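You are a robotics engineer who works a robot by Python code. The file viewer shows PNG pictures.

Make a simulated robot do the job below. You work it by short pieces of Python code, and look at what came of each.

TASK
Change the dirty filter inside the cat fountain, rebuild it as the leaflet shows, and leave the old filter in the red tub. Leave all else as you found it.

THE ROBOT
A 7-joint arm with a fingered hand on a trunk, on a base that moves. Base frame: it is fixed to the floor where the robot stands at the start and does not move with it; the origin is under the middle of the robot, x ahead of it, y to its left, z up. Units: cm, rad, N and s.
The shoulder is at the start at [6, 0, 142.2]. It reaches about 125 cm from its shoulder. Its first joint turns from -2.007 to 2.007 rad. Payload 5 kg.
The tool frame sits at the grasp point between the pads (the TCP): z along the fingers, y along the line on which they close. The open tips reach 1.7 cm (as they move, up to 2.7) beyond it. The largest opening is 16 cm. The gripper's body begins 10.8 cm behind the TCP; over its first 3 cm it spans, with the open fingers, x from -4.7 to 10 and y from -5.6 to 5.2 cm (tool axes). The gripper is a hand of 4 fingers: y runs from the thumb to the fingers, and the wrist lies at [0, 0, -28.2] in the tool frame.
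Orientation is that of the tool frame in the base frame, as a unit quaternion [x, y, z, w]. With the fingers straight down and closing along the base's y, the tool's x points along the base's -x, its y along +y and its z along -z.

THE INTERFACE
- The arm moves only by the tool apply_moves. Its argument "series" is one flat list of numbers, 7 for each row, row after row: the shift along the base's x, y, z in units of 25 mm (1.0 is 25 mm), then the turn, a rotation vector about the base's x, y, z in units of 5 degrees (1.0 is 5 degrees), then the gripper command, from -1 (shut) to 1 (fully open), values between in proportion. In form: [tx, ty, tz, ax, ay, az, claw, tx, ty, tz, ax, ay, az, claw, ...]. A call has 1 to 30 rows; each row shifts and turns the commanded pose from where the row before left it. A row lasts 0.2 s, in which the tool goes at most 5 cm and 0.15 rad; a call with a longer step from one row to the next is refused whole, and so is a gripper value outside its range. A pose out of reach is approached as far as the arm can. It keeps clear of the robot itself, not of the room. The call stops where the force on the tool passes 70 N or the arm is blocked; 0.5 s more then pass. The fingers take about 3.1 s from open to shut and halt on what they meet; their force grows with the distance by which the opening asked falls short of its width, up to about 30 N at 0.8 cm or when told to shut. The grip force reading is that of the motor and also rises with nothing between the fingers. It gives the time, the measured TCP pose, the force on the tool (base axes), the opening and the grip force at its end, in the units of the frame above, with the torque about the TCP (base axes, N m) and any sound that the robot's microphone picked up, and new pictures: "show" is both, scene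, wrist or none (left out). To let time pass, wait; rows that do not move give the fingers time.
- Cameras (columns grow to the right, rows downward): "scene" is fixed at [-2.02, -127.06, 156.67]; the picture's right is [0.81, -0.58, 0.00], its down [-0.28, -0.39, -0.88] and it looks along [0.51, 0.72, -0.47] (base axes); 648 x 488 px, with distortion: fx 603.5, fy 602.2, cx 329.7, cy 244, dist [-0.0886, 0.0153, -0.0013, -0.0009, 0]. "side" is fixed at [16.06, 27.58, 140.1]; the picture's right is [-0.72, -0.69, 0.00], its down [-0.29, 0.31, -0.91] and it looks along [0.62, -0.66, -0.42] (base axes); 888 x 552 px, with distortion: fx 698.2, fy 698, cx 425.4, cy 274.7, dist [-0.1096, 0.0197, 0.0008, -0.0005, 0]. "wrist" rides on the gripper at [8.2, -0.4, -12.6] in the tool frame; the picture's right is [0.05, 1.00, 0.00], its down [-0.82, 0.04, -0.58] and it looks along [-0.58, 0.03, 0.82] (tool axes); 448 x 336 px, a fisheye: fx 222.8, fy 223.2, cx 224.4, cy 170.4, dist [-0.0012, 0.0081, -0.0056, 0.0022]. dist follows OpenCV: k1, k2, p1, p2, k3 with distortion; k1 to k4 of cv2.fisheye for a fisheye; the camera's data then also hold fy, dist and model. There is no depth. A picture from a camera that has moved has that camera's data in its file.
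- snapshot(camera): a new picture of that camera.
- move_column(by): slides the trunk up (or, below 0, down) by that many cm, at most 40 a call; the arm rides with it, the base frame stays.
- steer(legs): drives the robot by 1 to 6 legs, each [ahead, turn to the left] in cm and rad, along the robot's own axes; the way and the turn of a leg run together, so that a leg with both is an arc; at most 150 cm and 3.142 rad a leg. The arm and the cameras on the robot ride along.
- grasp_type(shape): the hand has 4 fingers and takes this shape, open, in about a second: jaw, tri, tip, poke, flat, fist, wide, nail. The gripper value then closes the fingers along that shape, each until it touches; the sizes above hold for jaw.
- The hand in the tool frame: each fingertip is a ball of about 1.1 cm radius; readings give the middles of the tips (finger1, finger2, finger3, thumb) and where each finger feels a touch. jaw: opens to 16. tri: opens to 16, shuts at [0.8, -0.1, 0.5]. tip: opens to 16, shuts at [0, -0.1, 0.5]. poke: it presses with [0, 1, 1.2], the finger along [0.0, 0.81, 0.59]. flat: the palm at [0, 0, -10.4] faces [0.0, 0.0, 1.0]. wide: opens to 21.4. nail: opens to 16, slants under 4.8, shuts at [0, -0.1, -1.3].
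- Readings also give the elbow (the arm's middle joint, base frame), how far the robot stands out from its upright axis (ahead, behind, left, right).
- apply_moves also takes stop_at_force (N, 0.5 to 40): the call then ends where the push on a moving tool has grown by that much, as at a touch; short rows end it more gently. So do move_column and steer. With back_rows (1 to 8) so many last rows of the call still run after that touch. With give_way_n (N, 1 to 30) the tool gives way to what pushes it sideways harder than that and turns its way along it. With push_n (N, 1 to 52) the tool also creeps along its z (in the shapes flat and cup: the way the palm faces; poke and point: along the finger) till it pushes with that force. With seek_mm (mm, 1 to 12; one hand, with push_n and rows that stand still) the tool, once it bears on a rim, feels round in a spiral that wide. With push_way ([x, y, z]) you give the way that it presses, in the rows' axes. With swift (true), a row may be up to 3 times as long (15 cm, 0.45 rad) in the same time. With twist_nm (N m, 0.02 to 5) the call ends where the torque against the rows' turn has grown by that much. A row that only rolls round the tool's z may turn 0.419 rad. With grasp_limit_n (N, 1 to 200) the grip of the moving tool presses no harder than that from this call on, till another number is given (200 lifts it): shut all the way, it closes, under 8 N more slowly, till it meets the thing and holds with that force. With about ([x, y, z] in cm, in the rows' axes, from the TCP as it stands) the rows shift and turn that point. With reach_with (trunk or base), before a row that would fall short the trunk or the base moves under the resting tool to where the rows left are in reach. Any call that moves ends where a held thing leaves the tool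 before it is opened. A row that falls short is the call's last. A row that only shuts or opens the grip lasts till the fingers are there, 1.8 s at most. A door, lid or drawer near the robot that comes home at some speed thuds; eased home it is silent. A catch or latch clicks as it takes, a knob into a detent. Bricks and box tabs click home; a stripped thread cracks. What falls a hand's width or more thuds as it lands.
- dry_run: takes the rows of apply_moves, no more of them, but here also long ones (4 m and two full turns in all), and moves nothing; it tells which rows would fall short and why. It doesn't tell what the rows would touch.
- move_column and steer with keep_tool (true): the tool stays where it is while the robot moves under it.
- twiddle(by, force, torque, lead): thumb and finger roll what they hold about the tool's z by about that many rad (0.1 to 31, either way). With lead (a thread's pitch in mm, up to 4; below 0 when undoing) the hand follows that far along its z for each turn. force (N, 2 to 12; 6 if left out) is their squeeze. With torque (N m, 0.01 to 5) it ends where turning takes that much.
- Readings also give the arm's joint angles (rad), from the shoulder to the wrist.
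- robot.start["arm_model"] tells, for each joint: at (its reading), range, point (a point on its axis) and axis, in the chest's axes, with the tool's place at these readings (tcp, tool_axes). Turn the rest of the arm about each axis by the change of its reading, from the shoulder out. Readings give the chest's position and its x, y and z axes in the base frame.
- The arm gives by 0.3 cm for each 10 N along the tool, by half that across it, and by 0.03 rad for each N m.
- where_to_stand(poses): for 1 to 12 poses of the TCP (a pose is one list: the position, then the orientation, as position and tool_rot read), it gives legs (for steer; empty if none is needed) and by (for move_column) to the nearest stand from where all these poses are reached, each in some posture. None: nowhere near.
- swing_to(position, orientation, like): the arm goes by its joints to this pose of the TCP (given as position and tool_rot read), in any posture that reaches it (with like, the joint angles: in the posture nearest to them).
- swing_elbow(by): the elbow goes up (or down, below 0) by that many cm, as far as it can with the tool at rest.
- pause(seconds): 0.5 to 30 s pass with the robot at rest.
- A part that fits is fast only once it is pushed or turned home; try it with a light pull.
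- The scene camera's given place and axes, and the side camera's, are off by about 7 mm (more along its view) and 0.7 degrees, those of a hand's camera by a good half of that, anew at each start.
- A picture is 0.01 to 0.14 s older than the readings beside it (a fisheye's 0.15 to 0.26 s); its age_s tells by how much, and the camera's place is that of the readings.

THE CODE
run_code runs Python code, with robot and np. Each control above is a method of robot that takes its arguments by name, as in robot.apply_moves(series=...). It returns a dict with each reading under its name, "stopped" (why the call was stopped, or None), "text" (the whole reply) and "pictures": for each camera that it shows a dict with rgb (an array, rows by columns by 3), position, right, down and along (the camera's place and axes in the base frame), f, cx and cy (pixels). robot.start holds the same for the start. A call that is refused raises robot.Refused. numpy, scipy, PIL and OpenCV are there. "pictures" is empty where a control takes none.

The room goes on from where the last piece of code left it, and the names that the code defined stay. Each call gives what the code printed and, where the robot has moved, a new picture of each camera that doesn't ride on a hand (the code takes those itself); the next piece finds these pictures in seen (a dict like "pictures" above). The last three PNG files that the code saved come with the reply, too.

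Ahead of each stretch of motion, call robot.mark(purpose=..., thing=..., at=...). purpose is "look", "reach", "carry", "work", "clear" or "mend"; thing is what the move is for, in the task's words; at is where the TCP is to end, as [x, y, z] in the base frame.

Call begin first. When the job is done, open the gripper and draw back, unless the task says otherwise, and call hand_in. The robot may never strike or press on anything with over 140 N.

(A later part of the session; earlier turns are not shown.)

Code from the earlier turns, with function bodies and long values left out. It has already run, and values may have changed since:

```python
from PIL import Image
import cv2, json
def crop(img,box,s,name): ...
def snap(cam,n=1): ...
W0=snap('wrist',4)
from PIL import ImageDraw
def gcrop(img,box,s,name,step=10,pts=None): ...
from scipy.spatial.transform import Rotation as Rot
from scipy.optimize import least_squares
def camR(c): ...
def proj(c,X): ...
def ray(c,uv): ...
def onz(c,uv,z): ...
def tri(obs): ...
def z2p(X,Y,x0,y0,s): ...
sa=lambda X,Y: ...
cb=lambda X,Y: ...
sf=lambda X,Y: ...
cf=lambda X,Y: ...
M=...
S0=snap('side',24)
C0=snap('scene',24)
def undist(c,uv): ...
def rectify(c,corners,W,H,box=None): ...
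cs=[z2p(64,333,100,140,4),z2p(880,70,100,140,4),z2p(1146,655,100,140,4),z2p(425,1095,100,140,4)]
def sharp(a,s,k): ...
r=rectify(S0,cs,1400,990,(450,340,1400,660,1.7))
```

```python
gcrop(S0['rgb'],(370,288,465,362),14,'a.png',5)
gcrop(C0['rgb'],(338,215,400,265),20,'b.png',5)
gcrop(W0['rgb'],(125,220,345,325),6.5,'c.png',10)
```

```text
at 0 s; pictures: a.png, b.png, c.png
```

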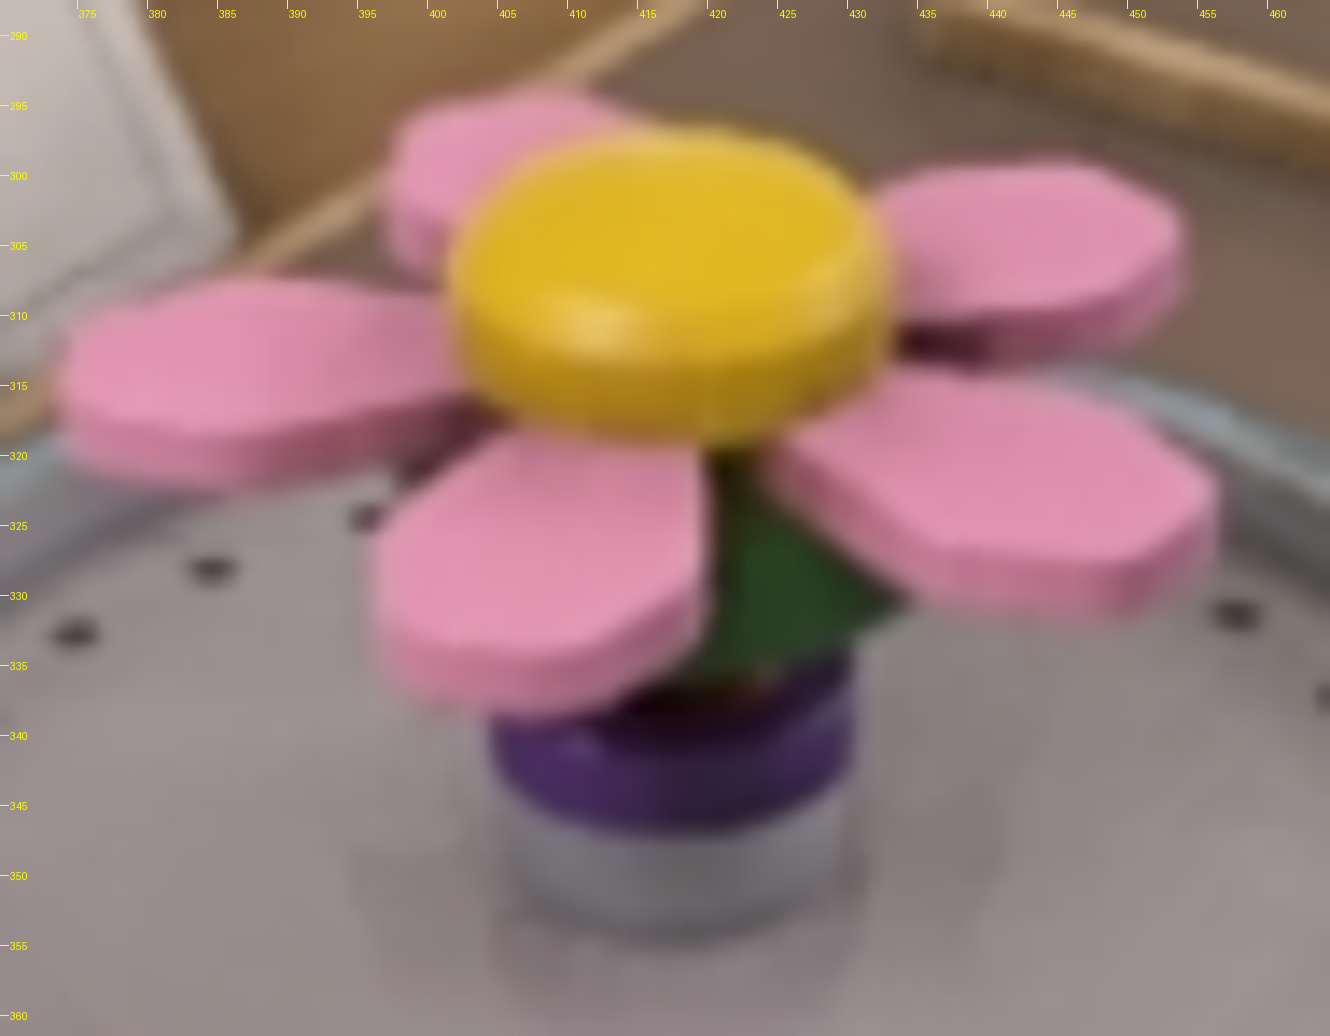

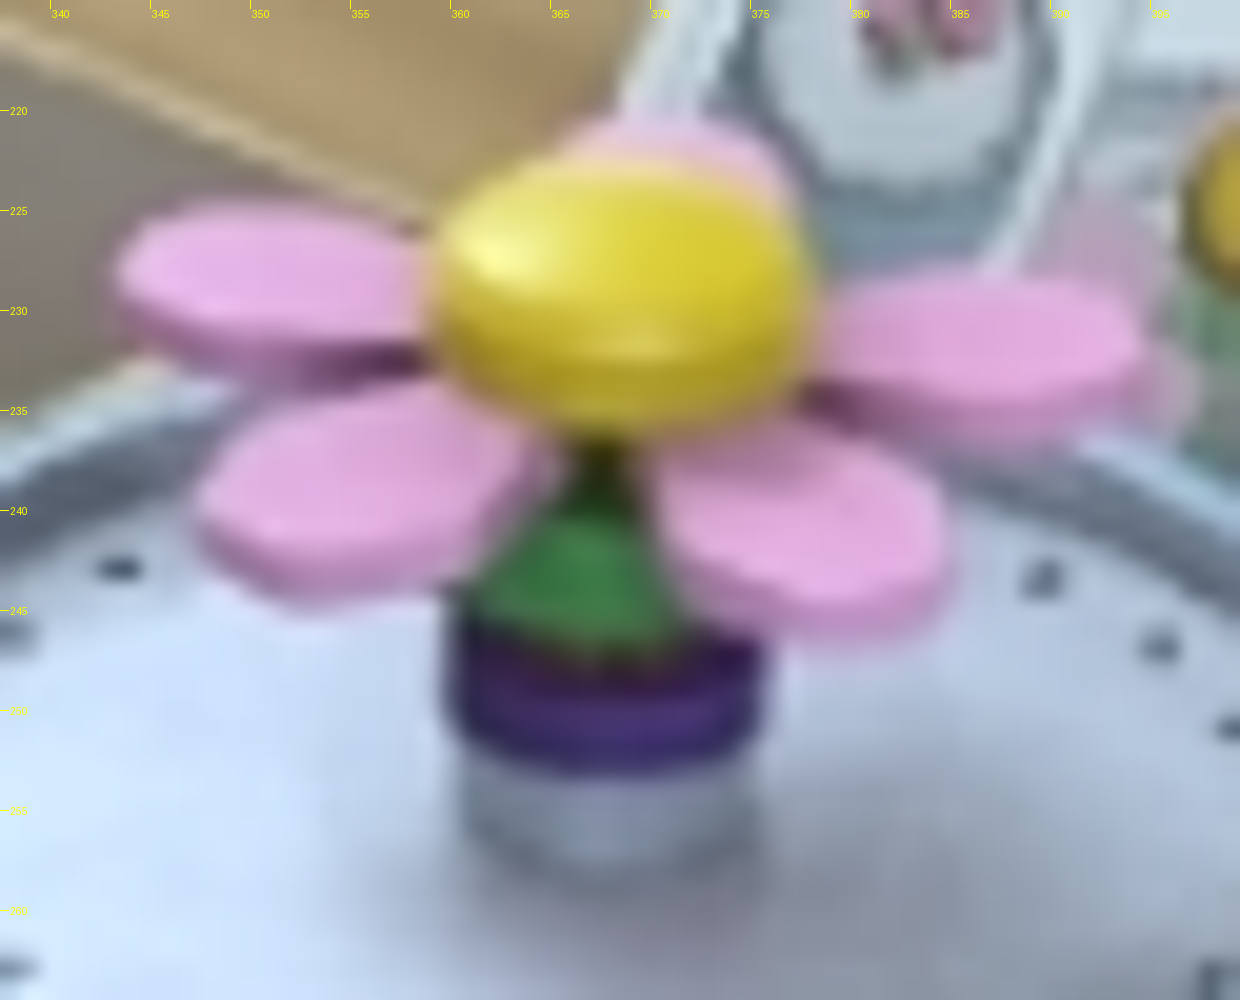

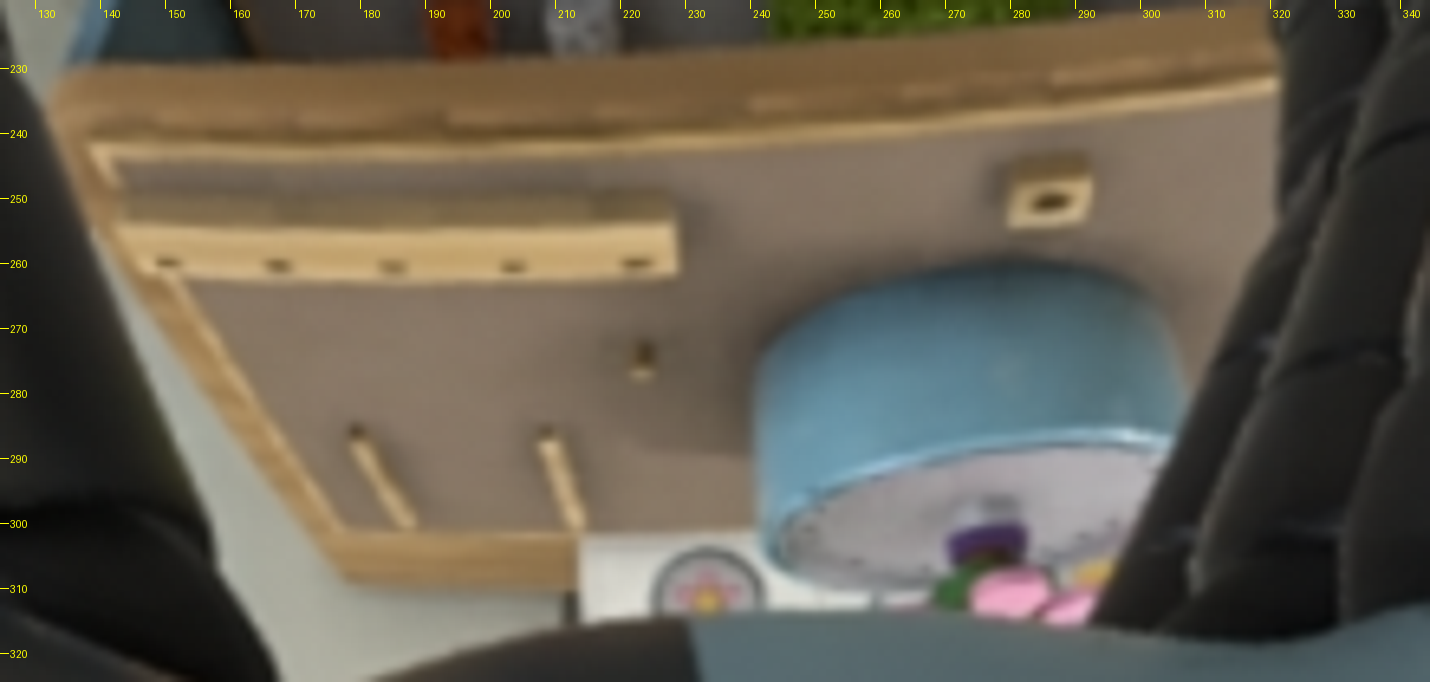

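```python
def blob(img,uv,r=3,dark=True,it=3):
    g=img.astype(float).mean(2); u,v=uv
    for i in range(it):
        x0,y0=int(round(u)),int(round(v)); R=int(np.ceil(r))+1
        ys,xs=np.mgrid[y0-R:y0+R+1,x0-R:x0+R+1]; a=g[ys,xs]
        m=np.hypot(xs-u,ys-v)<=r+.3
        if not dark: a=-a
        bg=np.percentile(a[m],65); lo=a[m].min()
        w=np.clip(bg-a-0.2*(bg-lo),0,None)*m
        u=(w*xs).sum()/w.sum(); v=(w*ys).sum()/w.sum()
    return np.array([u,v])
def adj(c,d):
    c2=dict(c); R=camR(c); 
    R=np.array(Rot.from_matrix(R).as_matrix())
    c2['position']=c['position']+d[:3]@R
    R2=Rot.from_rotvec(d[3:6]).as_matrix().T@R
    c2['right'],c2['down'],c2['along']=R2
    return c2
IM={'S':S0,'C':C0,'W0':W0}
OBS=[]  # (image, point, uv, sigma)
wc=lambda X,Y:z2p(X,Y,125,220,6.5)
for k,(a,b) in M.items():
    if k in('cap','lidc'): continue
    s=.6
    if k[0]=='h' or k=='blk':
        a=blob(S0['rgb'],a,4 if k!='blk' else 7); b=blob(C0['rgb'],b,3.5 if k!='blk' else 4.5); s=.25
    OBS+=[('S',k,a,s),('C',k,b,s)]
for k,p in dict(h5=(168,263),h4=(278,266),h3=(393,267),h2=(513,267),h1=(636,264),blk=(1050,201)).items():
    OBS.append(('W0',k,blob(W0['rgb'],wc(*p),2.2 if k!='blk' else 3),.3))
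OBS+=[('W0','peg',wc(642,376),.6),('W0','frFR',wc(97,150),.7),('W0','railR_f',wc(360,445),.7),('W0','railR_b',wc(405,520),.7)]
sc=lambda X,Y:z2p(X,Y,100,390,4); ca=lambda X,Y:z2p(X,Y,200,200,7)
OBS=[o for o in OBS if o[1]!='filter']
OBS+=[('S','filter',sc(1264,516),.4),('C','filter',ca(410,478),.4),('S','railL_f',sc(553,412),.6),('C','railL_f',ca(677,224),.6),('S','railL_b',sc(297,254),.6),('C','railL_b',ca(905,125),.6),
 ('S','frBL',sc(103,311),.6),('C','frBL',ca(888,80),.6),('S','railL2_f',sc(786,243),.6),('C','railL2_f',ca(853,310),.6),('C','railR2_f',cb(683,153),.6),('W0','railR2_f',wc(548,446),.7),('C','railR2_b',cb(804,72),.6),('W0','railR2_b',wc(574,521),.7)]
for o in OBS: 
    if o[1] in('h1','blk'): print(o)
CAL={'S':np.zeros(6),'C':np.zeros(6),'W':np.zeros(6)}
def kind(n): return n[0]
def BA(verbose=True,extra=None):
    global PT,CAL,DW
    names=sorted({o[1] for o in OBS if sum(p[1]==o[1] for p in OBS)>1 or o[1] in FIX})
    init=[]
    for n in names:
        init.append(FIX[n][0] if n in FIX else tri([(adj(IM[o[0]],CAL[kind(o[0])]),o[2]) for o in OBS if o[1]==n])[0])
    ws=sorted({o[0] for o in OBS if o[0][0]=='W'})
    x0=np.r_[CAL['S'],CAL['C'],CAL['W'],np.zeros(6*len(ws)),np.ravel(init)]
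    ob=[o for o in OBS if o[1] in names]; ims=sorted({o[0] for o in ob})
    idx={n:i for i,n in enumerate(names)}
    grp={m:([idx[o[1]] for o in ob if o[0]==m],np.array([o[2] for o in ob if o[0]==m]),np.array([o[3] for o in ob if o[0]==m])) for m in ims}
    def un(x): return {'S':x[:6],'C':x[6:12],'W':x[12:18]},{w:x[18+6*i:24+6*i] for i,w in enumerate(ws)},x[18+6*len(ws):].reshape(-1,3)
    def f(x):
        cal,dw,P=un(x); r=[]
        for m in ims:
            d=cal[kind(m)]+(dw[m] if m in dw else 0)
            i,uv,s=grp[m]; r.append(((proj(adj(IM[m],d),P[i])-uv)/s[:,None]).ravel())
        for k in 'SC': r.append(cal[k]/np.array([.45,.45,.8,.008,.008,.008]))
        r.append(cal['W']/np.array([.25,.25,.4,.005,.005,.005]))
        for w in ws: r.append(dw[w]/np.array([.04,.04,.04,.001,.001,.001]))
        p={n:P[i] for n,i in idx.items()}
        for g in LEVEL:
            z=np.array([p[n][2] for n in g if n in p]); r.append((z-z.mean())/.03)
        for n,(X,s) in FIX.items():
            if n in p: r.append((p[n]-X)/s)
        if extra: r.append(extra(p))
        return np.concatenate(r)
    s=least_squares(f,x0,loss='soft_l1',f_scale=2,x_scale='jac')
    CAL,DW,P=un(s.x); PT={n:P[i] for n,i in idx.items()}
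    if verbose:
        print('cost',s.cost,len(s.fun)); print(CAL)
        for n in names:
            if n[0]!='_': print(n,PT[n],' '.join('%s:%.1f'%(o[0],np.linalg.norm(proj(cam(o[0]),PT[n])[0]-o[2])) for o in ob if o[1]==n))
def cam(m): return adj(IM[m],CAL[kind(m)]+(DW[m] if m in DW else 0))
FIX={}; DW={}
LEVEL=[['h1','h2','h3','h4','h5'],['frFR','frBR','frBL'],['railR_f','railR_b','railR2_f','railR2_b'],['railL_f','railL_b','railL2_f'],['leafTL','leafTR']]
BA()
def tool(r): return np.array(r['position']),Rot.from_quat(r['tool_rot']).as_matrix()
p,R=tool(robot.start); tips=p+np.array(robot.start['fingertips'])@R.T
gcrop(C0['rgb'],(100,270,230,400),8,'a.png',10,proj(cam('C'),tips))
gcrop(S0['rgb'],(800,320,888,430),8,'b.png',10,proj(cam('S'),tips))
gcrop(W0['rgb'],(0,0,448,336),3,'c.png',20,proj(cam('W0'),tips))
```

```text
('S', 'h1', array([549.93 , 372.124]), 0.25)
('C', 'h1', array([369.322, 329.083]), 0.25)
('S', 'blk', array([505.934, 432.682]), 0.25)
('C', 'blk', array([310.496, 301.629]), 0.25)
('W0', 'h1', array([222.423, 260.104]), 0.3)
('W0', 'blk', array([286.165, 250.615]), 0.3)
cost 9.996708774701549 141
{'S': array([ 0.035, -0.146,  0.381,  0.002,  0.009, -0.002]), 'C': array([ 0.038, -0.124, -0.294, -0.003,  0.006, -0.   ]), 'W': array([ 0.059, -0.067,  0.107, -0.003,  0.002, -0.005])}
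blk [ 59.555 -35.132  82.23 ] S:0.0 C:0.0 W0:0.1
filter [ 57.506 -15.58   82.135] S:0.1 C:0.1
frBL [91.232  3.147 80.851] S:0.1 C:0.1
frBR [101.243 -67.06   80.851] S:0.0 C:0.1
frFR [ 60.926 -72.815  80.853] S:0.1 C:0.3 W0:0.4
h1 [ 63.318 -51.047  82.668] S:0.0 C:0.1 W0:0.1
h2 [ 63.996 -55.929  82.669] S:0.1 C:0.1 W0:0.6
h3 [ 64.7   -60.816  82.656] S:0.1 C:0.1 W0:0.2
h4 [ 65.366 -65.634  82.663] S:0.0 C:0.1 W0:0.2
h5 [ 66.062 -70.464  82.668] S:0.1 C:0.1 W0:0.1
leafTL [109.371  -8.87  106.301] S:0.1 C:0.2
leafTR [115.277 -50.417 106.295] S:0.2 C:0.1
peg [ 73.747 -50.313  82.232] S:0.1 C:0.2 W0:0.4
railL2_f [ 77.392 -13.924  81.755] S:0.1 C:0.2
railL_b [88.224 -2.335 81.758] S:0.1 C:0.2
railL_f [76.023 -4.101 81.754] S:0.1 C:0.3
railR2_b [ 95.036 -52.923  81.775] C:0.4 W0:1.0
railR2_f [ 83.425 -54.513  81.775] C:0.1 W0:0.1
railR_b [ 96.811 -62.605  81.774] S:0.6 C:0.4 W0:1.3
railR_f [ 84.605 -64.372  81.775] S:0.2 C:0.1 W0:0.6
at 0 s; pictures: a.png, b.png, c.png
```

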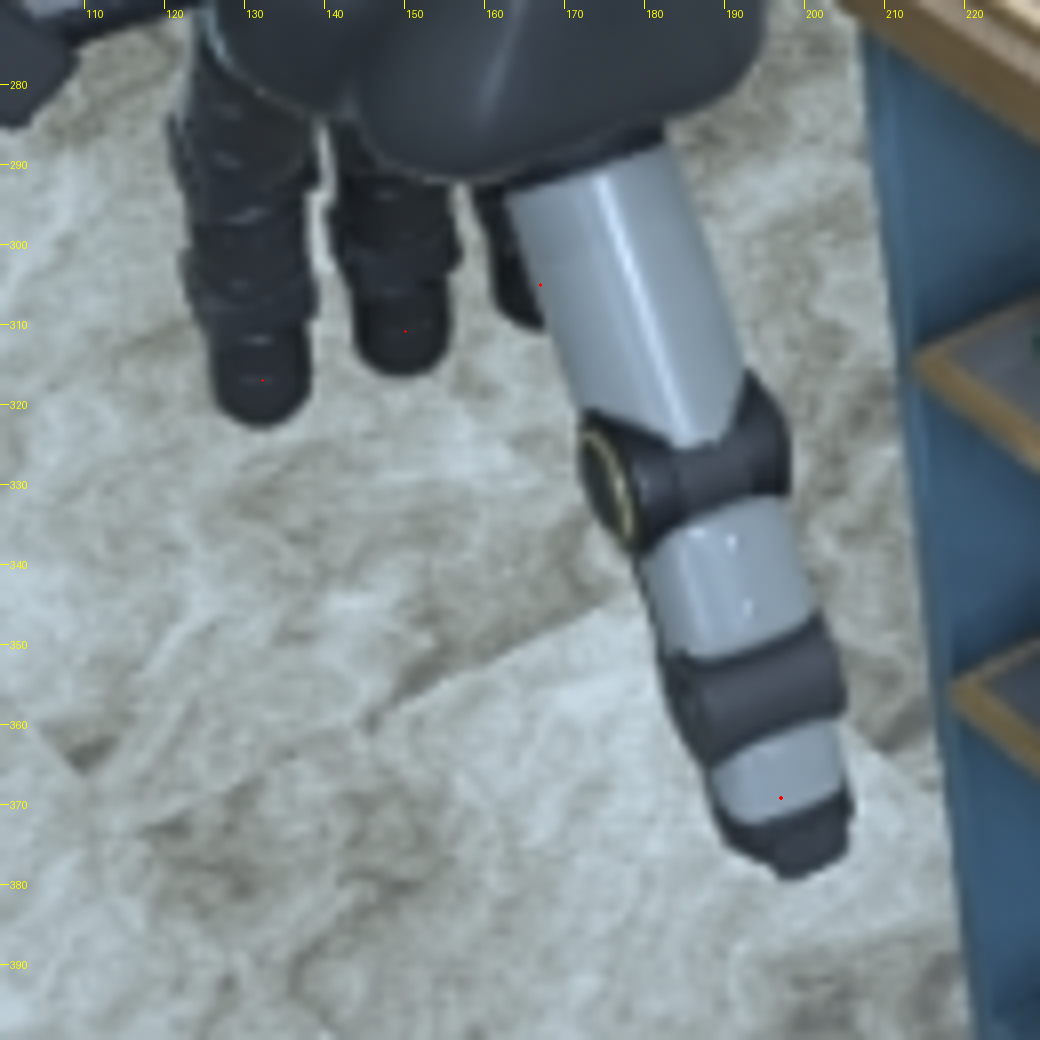

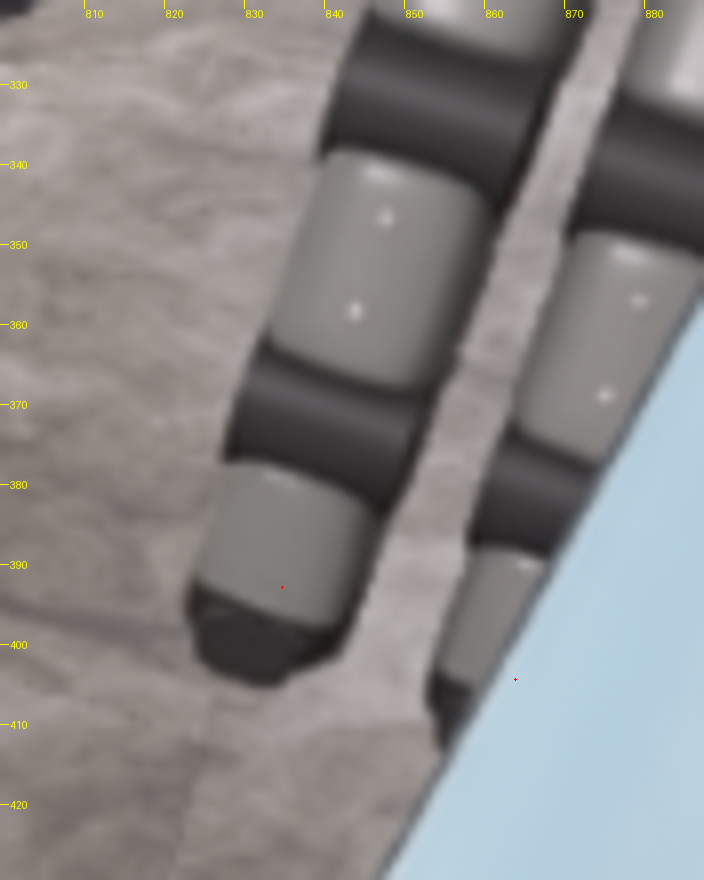

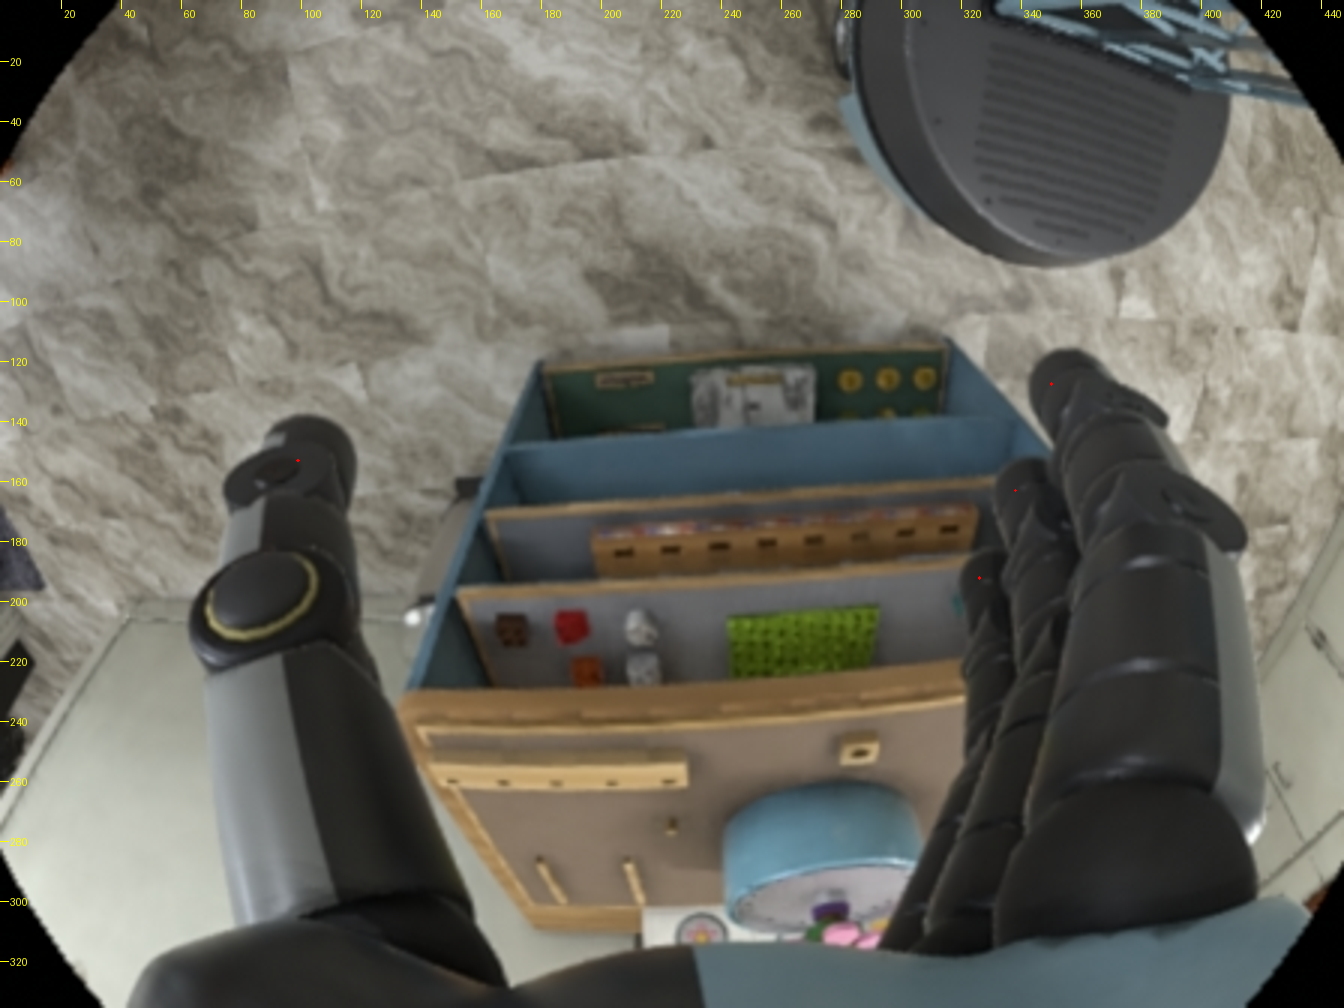

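```python
FIX={'_f1':(tips[0],.05),'_f2':(tips[1],.05),'_f3':(tips[2],.05),'_th':(tips[3],.05)}
OBS+=[('C','_f1',np.array([132,316.6]),.7),('C','_f2',np.array([149.6,310.4]),.7),('C','_th',np.array([197.3,370.3]),1),('S','_f3',np.array([833.6,393.8]),1)]
BA(False)
hs=[blob(S0['rgb'],sf(*q),2.5) for q in [(331,322),(272,349),(228,386),(204,429),(201,473),(220,516),(770,341),(817,376),(846,416),(855,460),(841,504)]]
hc=[blob(C0['rgb'],cf(*q),2) for q in [(306,345),(259,375),(227,409),(216,445),(225,485),(722,351),(774,381),(810,417),(826,454),(821,491)]]
def fitholes(obs,x0):
    def f(x):
        r=[]
        a=x[4]+np.arange(24)*np.pi/12
        P=np.c_[x[0]+x[3]*np.cos(a),x[1]+x[3]*np.sin(a),np.full(24,x[2])]
        for c,uvs in obs:
            q=proj(c,P)
            for uv in uvs:
                i=np.argmin(np.linalg.norm(q-uv,axis=1)); r+=list(q[i]-uv)
        return np.array(r)
    best=None
    for a in np.arange(0,.26,.04):
        s=least_squares(f,np.r_[x0,a])
        if best is None or s.cost<best.cost: best=s
    return best.x,np.abs(best.fun).max()
print(fitholes([(cam('S'),hs),(cam('C'),hc)],[75.6,-34.9,88.6,7.6]))
def circ(cx,cy,z,r,n=60):
    a=np.linspace(0,2*np.pi,n,endpoint=False); return np.c_[cx+r*np.cos(a),cy+r*np.sin(a),np.full(n,z)]
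def rz(c,uv,ctr):
    # for a pixel: height where the ray is nearest the axis and that distance
    d=ray(c,uv)[0]; o=c['position']; t=((ctr[:2]-o[:2])@d[:2])/(d[:2]@d[:2]); X=o+t*d
    return X[2],np.linalg.norm(X[:2]-ctr[:2])
def zfront(c,uv,ctr,r,far=False):
    d=ray(c,uv)[0]; o=c['position']; a=d[:2]@d[:2]; b=2*(o[:2]-ctr[:2])@d[:2]; cc=((o[:2]-ctr[:2])**2).sum()-r*r
    t=(-b+(1 if far else -1)*np.sqrt(b*b-4*a*cc))/(2*a); return (o+t*d)[2]
LH,_=fitholes([(cam('S'),hs),(cam('C'),hc)],[75.6,-34.9,88.6,7.6]); ctr=LH[:3].copy()
s2=lambda X,Y:z2p(X,Y,370,288,14); c2=lambda X,Y:z2p(X,Y,338,215,20)
cS,cC=cam('S'),cam('C')
for n,c,a,b in [('cap',cS,s2(447,275),s2(895,275)),('capC',cC,c2(428,300),c2(820,300)),('ring',cS,s2(489,730),s2(857,720)),('ringC',cC,c2(445,680),c2(768,680)),('collar',cS,s2(505,850),s2(845,850)),('collarC',cC,c2(460,790),c2(757,790)),
  ('bowl',cS,sf(97,440),sf(962,445)),('bowlC',cC,cf(122,430),cf(926,455)),('lid',cS,sf(130,430),sf(928,430)),('lidC',cC,cf(155,415),cf(893,435))]:
    print(n,rz(c,a,ctr),rz(c,b,ctr))
for n,c,a,r in [('capbot',cS,s2(680,447),2.25),('capbotC',cC,c2(620,437),2.25),('hubbot',cS,s2(700,685),2.3),('hubbotC',cC,c2(610,655),2.3),('ringbot',cS,s2(675,838),1.9),('ringbotC',cC,c2(610,778),1.9),('ringtop',cS,s2(675,752),1.9),('ringtopC',cC,c2(610,712),1.9),('collarbot',cS,s2(675,950),1.75),('collarbotC',cC,c2(610,872),1.75),
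 ('lidtop front',cS,sf(530,612),8.8),('lidtop frontC',cC,cf(530,598),8.8),('bowltop',cS,sf(530,645),9.6),('bowltopC',cC,cf(530,622),9.6),('bowlbot',cS,sf(530,962),9.7),('bowlbotC',cC,cf(530,922),9.7)]:
    print(n,zfront(c,a,ctr,r))
```

```text
(array([ 75.456, -34.955,  88.851,   7.776,   0.142]), np.float64(0.3857838579689883))
cap (np.float64(95.54613389390784), np.float64(2.230703416641775)) (np.float64(95.55067038136141), np.float64(2.190902113838223))
capC (np.float64(95.22012827155496), np.float64(2.109436426759475)) (np.float64(95.40313268233845), np.float64(2.262426607838577))
ring (np.float64(90.3609290379876), np.float64(1.8516464265222223)) (np.float64(90.48054686450229), np.float64(1.8637873481081075))
ringC (np.float64(90.36311214691331), np.float64(1.7873039954286212)) (np.float64(90.52483638868728), np.float64(1.8772577847592382))
collar (np.float64(88.95098938805141), np.float64(1.6989060093553936)) (np.float64(88.9545704022542), np.float64(1.75636861443041))
collarC (np.float64(88.92931151106934), np.float64(1.5766172345541025)) (np.float64(89.08356981387986), np.float64(1.809760759972017))
bowl (np.float64(89.69295662621666), np.float64(10.152396998465235)) (np.float64(89.582668391894), np.float64(10.242538833634642))
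bowlC (np.float64(89.4678231402795), np.float64(10.132371751511041)) (np.float64(89.64888859418609), np.float64(10.197635780168394))
lid (np.float64(89.86107405258036), np.float64(9.372990827804749)) (np.float64(89.88102088977566), np.float64(9.430217295715716))
lidC (np.float64(89.86524481009523), np.float64(9.297292872487697)) (np.float64(90.1105467827348), np.float64(9.337196486557461))
capbot 94.80964459354584
capbotC 94.73793166301698
hubbot 92.17493847427599
hubbotC 92.0145303691129
ringbot 90.20487556518566
ringbotC 90.21524241631815
ringtop 91.19152440090167
ringtopC 91.06535326711276
collarbot 88.81469569095796
collarbotC 88.90895474183219
lidtop front 89.90121987457641
lidtop frontC 89.75556361817503
bowltop 89.57726793107588
bowltopC 89.56894140267433
bowlbot 81.13198529055508
bowlbotC 80.99788601442734
at 0 s; pictures: none, as the robot has not moved
```

```python
robot.mark(purpose='reach',thing='flower of the cat fountain',at=[75.5,-35,92.7])
r=robot.grasp_type(shape='tip'); print(r['text'])
W1=snap('wrist',3); C1=snap('scene',4)
p,R=tool(r); tips1=p+np.array(r['fingertips'])@R.T
gcrop(C1['rgb'],(70,220,240,400),6,'a.png',10,proj(cC,tips1))
gcrop(W1['rgb'],(0,0,448,336),3,'b.png',20,proj(adj(W1,CAL['W']),tips1))
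# petal outline, top face
pet={'A':[(60,365),(100,322),(260,277),(445,297),(440,397),(225,435),(90,410)],
'B':[(372,600),(385,525),(510,432),(705,450),(700,585),(555,662),(440,660)],
'C':[(790,430),(905,368),(1100,392),(1215,490),(1120,562),(935,545)],
'D':[(875,195),(915,170),(1080,160),(1180,225),(1100,300),(895,315)]}
for z in (94.5,94.8):
  for k,v in pet.items():
    P=onz(cS,[s2(*q) for q in v],z)-ctr
    print(z,k,[(round(np.hypot(a,b),2),round(np.degrees(np.arctan2(b,a)))) for a,b,_ in P])
print(tri([(cS,s2(1175,530)),(cC,c2(205,495))]))
print('hub', rz(cS,s2(912,603),ctr), rz(cam('W0'),np.array([268.3,311]),ctr), rz(cam('W0'),np.array([270.3,303.5]),ctr))
```

```text
t: 0.9
position: [21.69, -53.12, 100.76]
tool_rot: [0.0, 1.0, 0.0, 0.001]
wrist_force: [0.4, -0.2, 0.3]
torque: [0.01, -0.01, 0.01]
finger_gap: 16.0
grasp_force: 0.2
shape: tip
fingertips: [[3.04, 12.33, -1.34], [-0.05, 9.02, 0.72], [-3.0, 12.35, -1.38], [-0.08, -9.3, 0.38]]
joint angles: [1.468, 0.848, 0.218, 2.063, -0.599, 0.291, -2.316]
elbow: [10.86, -40.0, 172.13]
trunk travel left (down, up): [-77.7, 21.3]
robot x, y, heading: [-0.21, 0.1, -0.005]
stands out: [31.0, 31.0, 35.0, 63.9]
chest position: [-0.03, 0.02, 142.22]
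chest axes: [[1.0, 0.0, 0.0], [0.0, 1.0, 0.0002], [0.0, -0.0002, 1.0]]
94.5 A [(np.float64(6.08), 44), (np.float64(5.8), 34), (np.float64(4.58), 19), (np.float64(2.73), 11), (np.float64(2.39), 59), (np.float64(4.61), 62), (np.float64(5.8), 53)]
94.5 B [(np.float64(5.52), 103), (np.float64(4.27), 93), (np.float64(2.1), 84), (np.float64(1.77), 144), (np.float64(4.43), 137), (np.float64(6.0), 123), (np.float64(6.26), 113)]
94.5 C [(np.float64(1.75), 174), (np.float64(2.3), -137), (np.float64(4.25), -144), (np.float64(5.84), -162), (np.float64(5.84), -179), (np.float64(4.43), 168)]
94.5 D [(np.float64(4.28), -75), (np.float64(4.98), -76), (np.float64(6.19), -89), (np.float64(6.02), -106), (np.float64(4.52), -118), (np.float64(2.48), -110)]
94.8 A [(np.float64(6.06), 49), (np.float64(5.7), 40), (np.float64(4.35), 26), (np.float64(2.45), 22), (np.float64(2.58), 72), (np.float64(4.79), 68), (np.float64(5.88), 58)]
94.8 B [(np.float64(5.97), 105), (np.float64(4.69), 98), (np.float64(2.5), 94), (np.float64(2.31), 141), (np.float64(4.97), 137), (np.float64(6.52), 124), (np.float64(6.75), 115)]
94.8 C [(np.float64(2.2), 165), (np.float64(2.36), -151), (np.float64(4.33), -151), (np.float64(6.07), -167), (np.float64(6.2), 177), (np.float64(4.87), 164)]
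94.8 D [(np.float64(3.77), -79), (np.float64(4.47), -80), (np.float64(5.75), -93), (np.float64(5.71), -111), (np.float64(4.35), -125), (np.float64(2.27), -123)]
(array([ 69.295, -35.408,  94.869]), [array([-0.172, -0.318]), array([-0.117,  0.187])])
hub (np.float64(91.84922609196862), np.float64(2.402675864991135)) (np.float64(92.59101564334013), np.float64(2.590102917184717)) (np.float64(90.28801735793363), np.float64(1.7838396049049219))
at 1 s; pictures: scene, side, a.png, b.png
```

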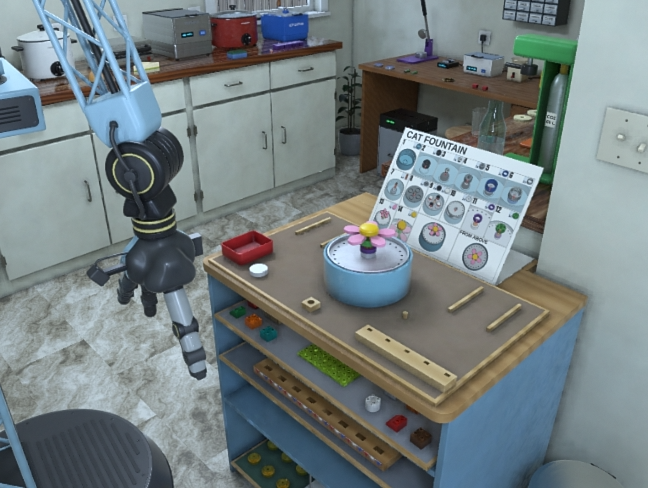

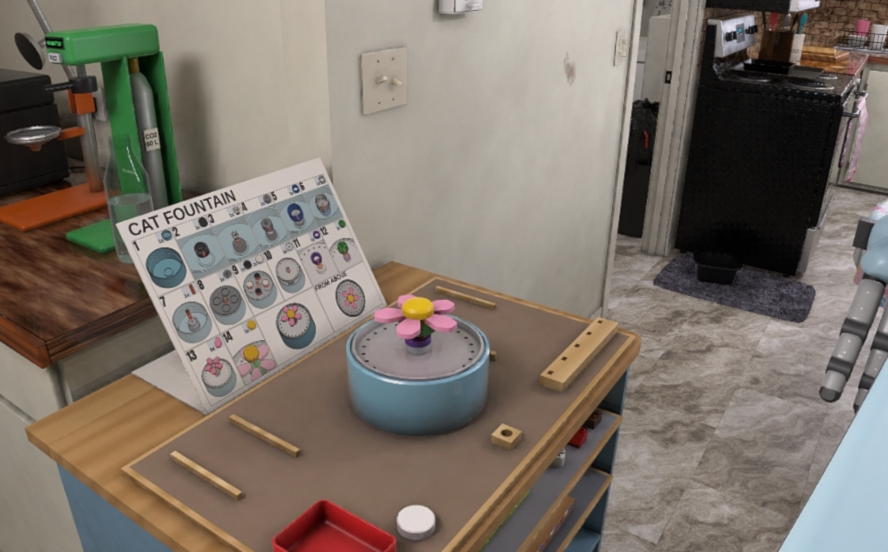

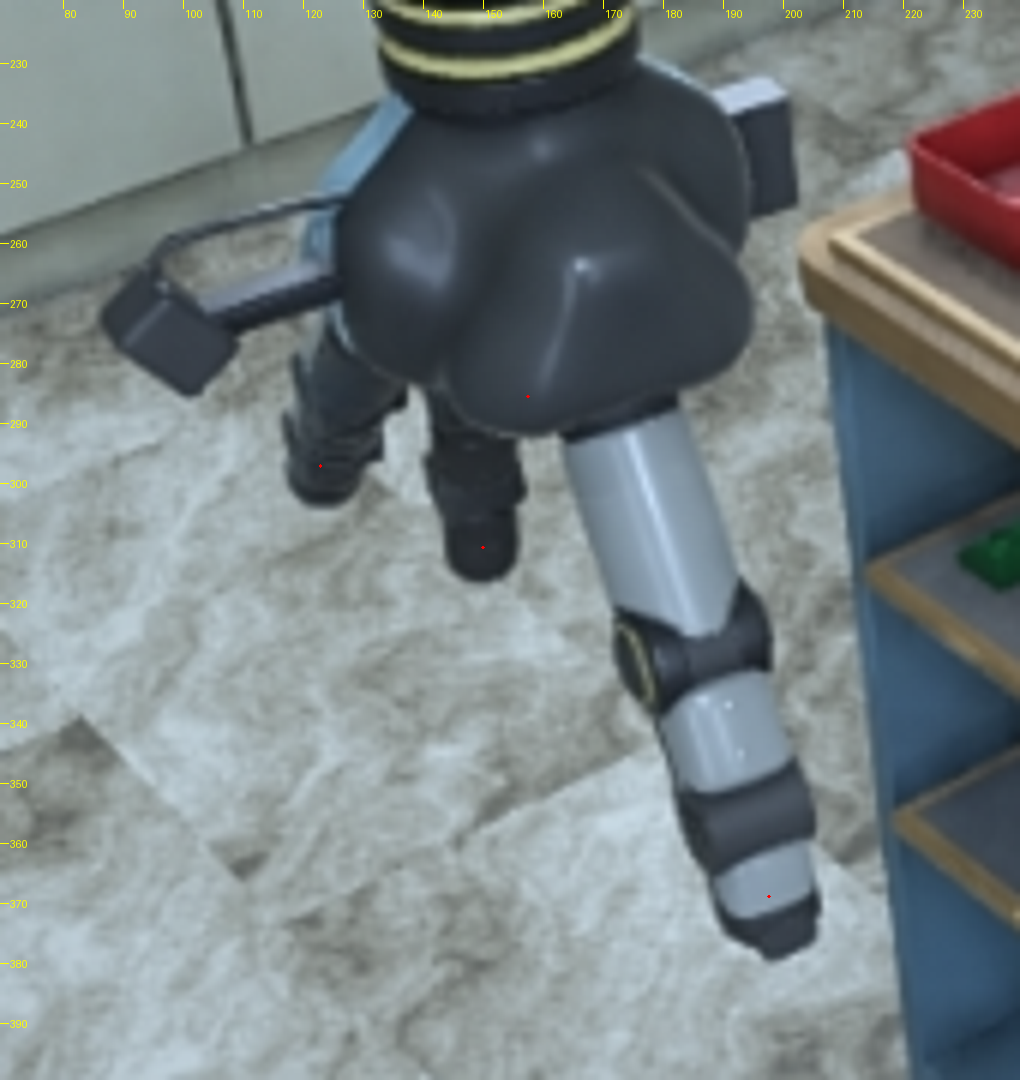

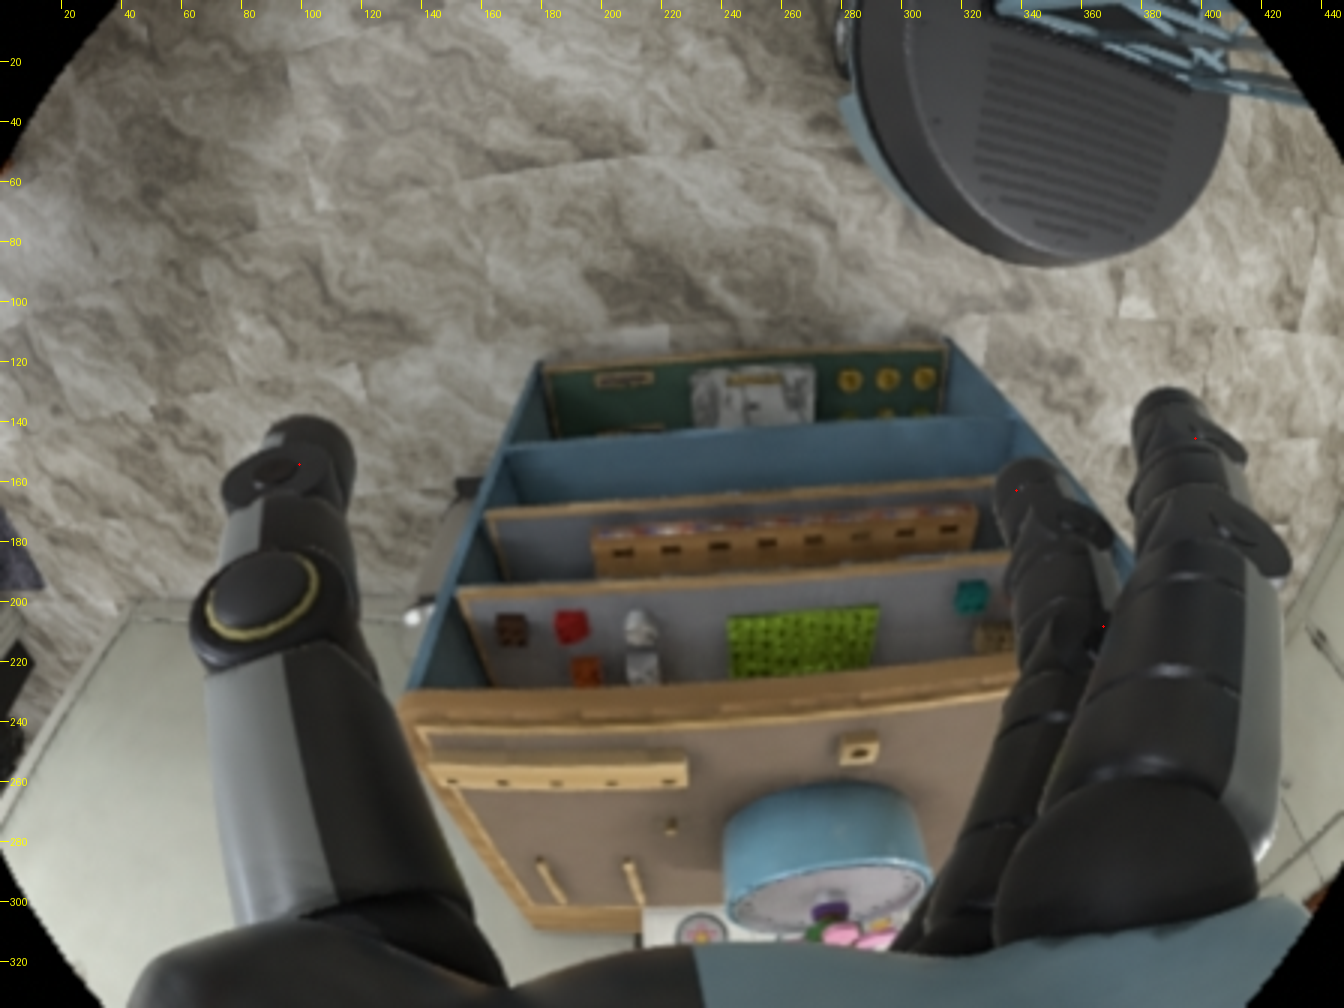

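```python
from scipy.spatial.transform import Slerp
LAST=r
def ori(head,tilt,roll=0):
    # heading of the fingers (deg), tilt below level (deg); tool x (camera side) up / ahead
    h,t=np.radians([head,tilt])
    z=np.array([np.cos(h)*np.cos(t),np.sin(h)*np.cos(t),-np.sin(t)]); x=np.array([np.cos(h)*np.sin(t),np.sin(h)*np.sin(t),np.cos(t)])
    return np.c_[x,np.cross(z,x),z]@Rot.from_rotvec([0,0,np.radians(roll)]).as_matrix()
def G(gap): return float(np.clip(gap/8-1,-1,1))
def rows_from(poses,p0=None,R0=None):
    if p0 is None: p0,R0=tool(LAST)
    out=[]
    for p,R,g in poses:
        out+=list((p-p0)/2.5)+list(Rot.from_matrix(R@R0.T).as_rotvec()/np.radians(5))+[g]
        p0,R0=p,R
    return [float(v) for v in out]
AM=robot.start['arm_model']
def fk(q):
    T=np.eye(4); pts=[]
    for i in range(7):
        a=np.array(AM['axis'][i]);pt=np.array(AM['point'][i]); Rm=Rot.from_rotvec(a/np.linalg.norm(a)*(q[i]-AM['at'][i])).as_matrix()
        pts.append(T[:3,:3]@pt+T[:3,3])
        A=np.eye(4);A[:3,:3]=Rm;A[:3,3]=pt-Rm@pt; T=T@A
    c=np.array(LAST['chest position'])
    return T[:3,:3]@np.array(AM['tcp'])+T[:3,3]+c, T[:3,:3]@np.array(AM['tool_axes']).T, np.array(pts)+c
def iktrack(poses,q):
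    q=np.array(q); lo,hi=np.array(AM['range']).T; out=[]
    for p,R,g in poses:
        q0=q.copy()
        f=lambda q:np.r_[fk(q)[0]-p,30*Rot.from_matrix(fk(q)[1]@R.T).as_rotvec(),.3*(q-q0),.03*(q-(lo+hi)/2)*np.array([0,0,1,0,1,0,0])]
        s=least_squares(f,np.clip(q,lo+1e-3,hi-1e-3),bounds=(lo,hi)); q=s.x; out.append((q,np.abs(s.fun[:6]).max()))
    return out
p0,R0=tool(LAST)
Rg=ori(8,11); pg=np.array([ctr[0],ctr[1],92.4])
p1=pg-Rg[:,2]*22+np.array([0,0,2.])
print(p1)
for sgn in (1,-1):
    poses=[]
    for s in np.linspace(0,1,31)[1:]:
        e=s
        poses.append((p0+(p1-p0)*e, ori(8*e,90-79*e,sgn*180*(1-e)), G(16-9.5*e)))
    t=iktrack(poses,LAST['joint angles']); print(sgn,[(t[i][0],round(t[i][1],2)) for i in (9,19,29)])
    print(robot.dry_run(series=rows_from(poses))['text'])
```

```text
[ 54.07  -37.96   98.598]
1 [(array([ 1.863,  1.046,  0.651,  2.148, -1.166,  0.101, -3.002]), np.float64(0.0)), (array([ 1.955,  1.348,  0.8  ,  2.073, -2.413, -0.1  , -3.002]), np.float64(1.55)), (array([ 1.721,  1.323,  0.942,  2.099, -2.862,  0.153, -3.002]), np.float64(16.74))]
would fall short: row 12, 22, 23, 24, 25, 26, 27, 28, 29, 30 (row 12: the arm would meet the robot's body; short by 1.1 cm and 0.105 rad; another posture of the arm reaches the last pose; with reach_with the robot looks for a place from which the rows are in reach)
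fingertips at the last pose, as now bent (base frame): [[55.0, -50.1, 101.9], [56.0, -46.5, 98.5], [53.8, -50.2, 96.0], [53.1, -28.4, 98.6]]
-1 [(array([ 1.785,  1.   ,  0.56 ,  2.149, -0.107,  0.042, -1.928]), np.float64(0.0)), (array([ 1.955,  1.332,  0.741,  2.131, -1.414, -0.185,  0.163]), np.float64(0.0)), (array([ 1.843,  1.604,  0.699,  1.97 , -1.696, -0.597,  1.319]), np.float64(0.0))]
would fall short: row 13, 14, 15 (row 13: the arm would meet the robot's body; short by 1.0 cm and 0.105 rad; another posture of the arm reaches the last pose; with reach_with the robot looks for a place from which the rows are in reach)
fingertips at the last pose, as now bent (base frame): [[55.0, -50.1, 101.9], [56.0, -46.5, 98.6], [53.8, -50.2, 96.0], [53.1, -28.4, 98.6]]
at 1 s; pictures: scene, side
```

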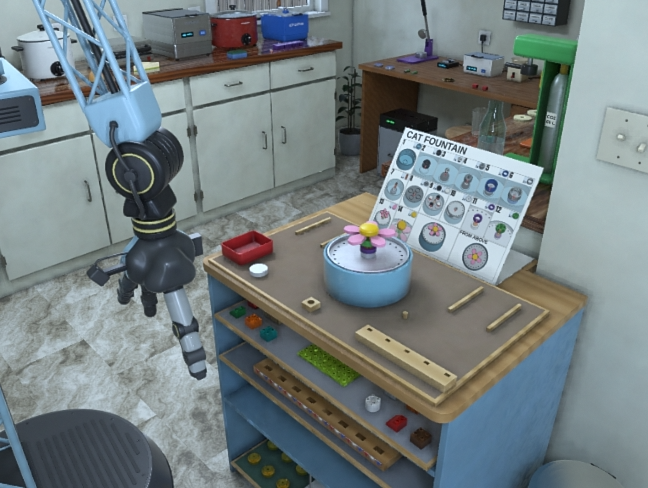

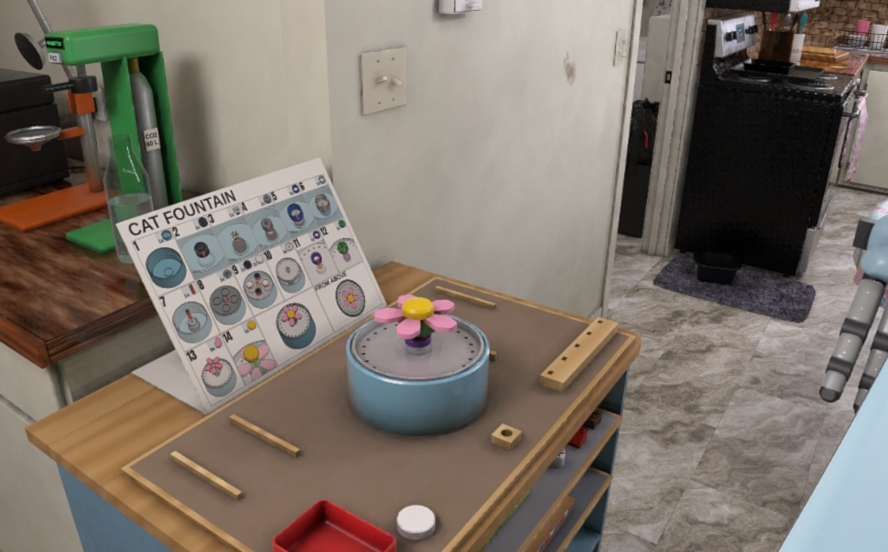

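```python
def ss(s): return s*s*(3-2*s)
for a,b,c in [(1.6,1.4,1),(2,1.7,1),(2.2,2,.9)]:
    poses=[]
    for s in np.linspace(0,1,31)[1:]:
        e=1-(1-s)**a; tl=s**b; ro=s**c
        poses.append((p0+(p1-p0)*e+np.array([0,0,3*np.sin(np.pi*s)]), ori(8*s,90-79*tl,-180*(1-ro)), G(16-9.3*s)))
    rw=np.array(rows_from(poses)).reshape(-1,7)
    print(a,b,c,np.linalg.norm(rw[:,3:6],axis=1).max()*np.radians(5),np.linalg.norm(rw[:,:3],axis=1).max()*2.5)
    t=iktrack(poses,LAST['joint angles']); print([(t[i][0],round(t[i][1],2)) for i in (9,19,29)])
    print(robot.dry_run(series=rows_from(poses))['text'])
```

```text
1.6 1.4 1 0.12187058676227666 1.8981819543261194
[(array([ 1.441,  0.851,  0.38 ,  2.152, -0.035,  0.078, -1.733]), np.float64(0.0)), (array([ 1.859,  1.296,  0.86 ,  2.174,  0.259, -0.146, -1.355]), np.float64(0.0)), (array([ 1.887,  1.643,  0.74 ,  1.97 , -1.748, -0.535,  1.337]), np.float64(0.0))]
every row is in reach
fingertips at the last pose, as now bent (base frame): [[54.9, -50.3, 101.8], [55.9, -46.7, 98.5], [53.8, -50.4, 96.0], [53.1, -28.6, 98.6]]
2 1.7 1 0.12931424555106535 2.350103973316492
[(array([ 1.247,  0.825,  0.265,  2.125, -0.015,  0.115, -1.629]), np.float64(0.0)), (array([ 1.716,  1.202,  0.803,  2.165,  0.281, -0.169, -1.236]), np.float64(0.0)), (array([ 1.892,  1.648,  0.746,  1.97 , -1.755, -0.526,  1.34 ]), np.float64(0.0))]
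every row is in reach
fingertips at the last pose, as now bent (base frame): [[55.0, -50.2, 101.8], [56.0, -46.7, 98.5], [53.8, -50.4, 95.9], [53.1, -28.6, 98.5]]
2.2 2 0.9 0.1424899485099911 2.5744365482142144
[(array([ 1.117,  0.814,  0.174,  2.102,  0.043,  0.157, -1.493]), np.float64(0.0)), (array([ 1.604,  1.121,  0.739,  2.154,  0.349, -0.157, -1.106]), np.float64(0.0)), (array([ 1.894,  1.65 ,  0.748,  1.97 , -1.758, -0.523,  1.341]), np.float64(0.0))]
every row is in reach
fingertips at the last pose, as now bent (base frame): [[54.9, -50.2, 101.8], [56.0, -46.7, 98.5], [53.8, -50.4, 96.0], [53.1, -28.6, 98.6]]
at 1 s; pictures: scene, side
```

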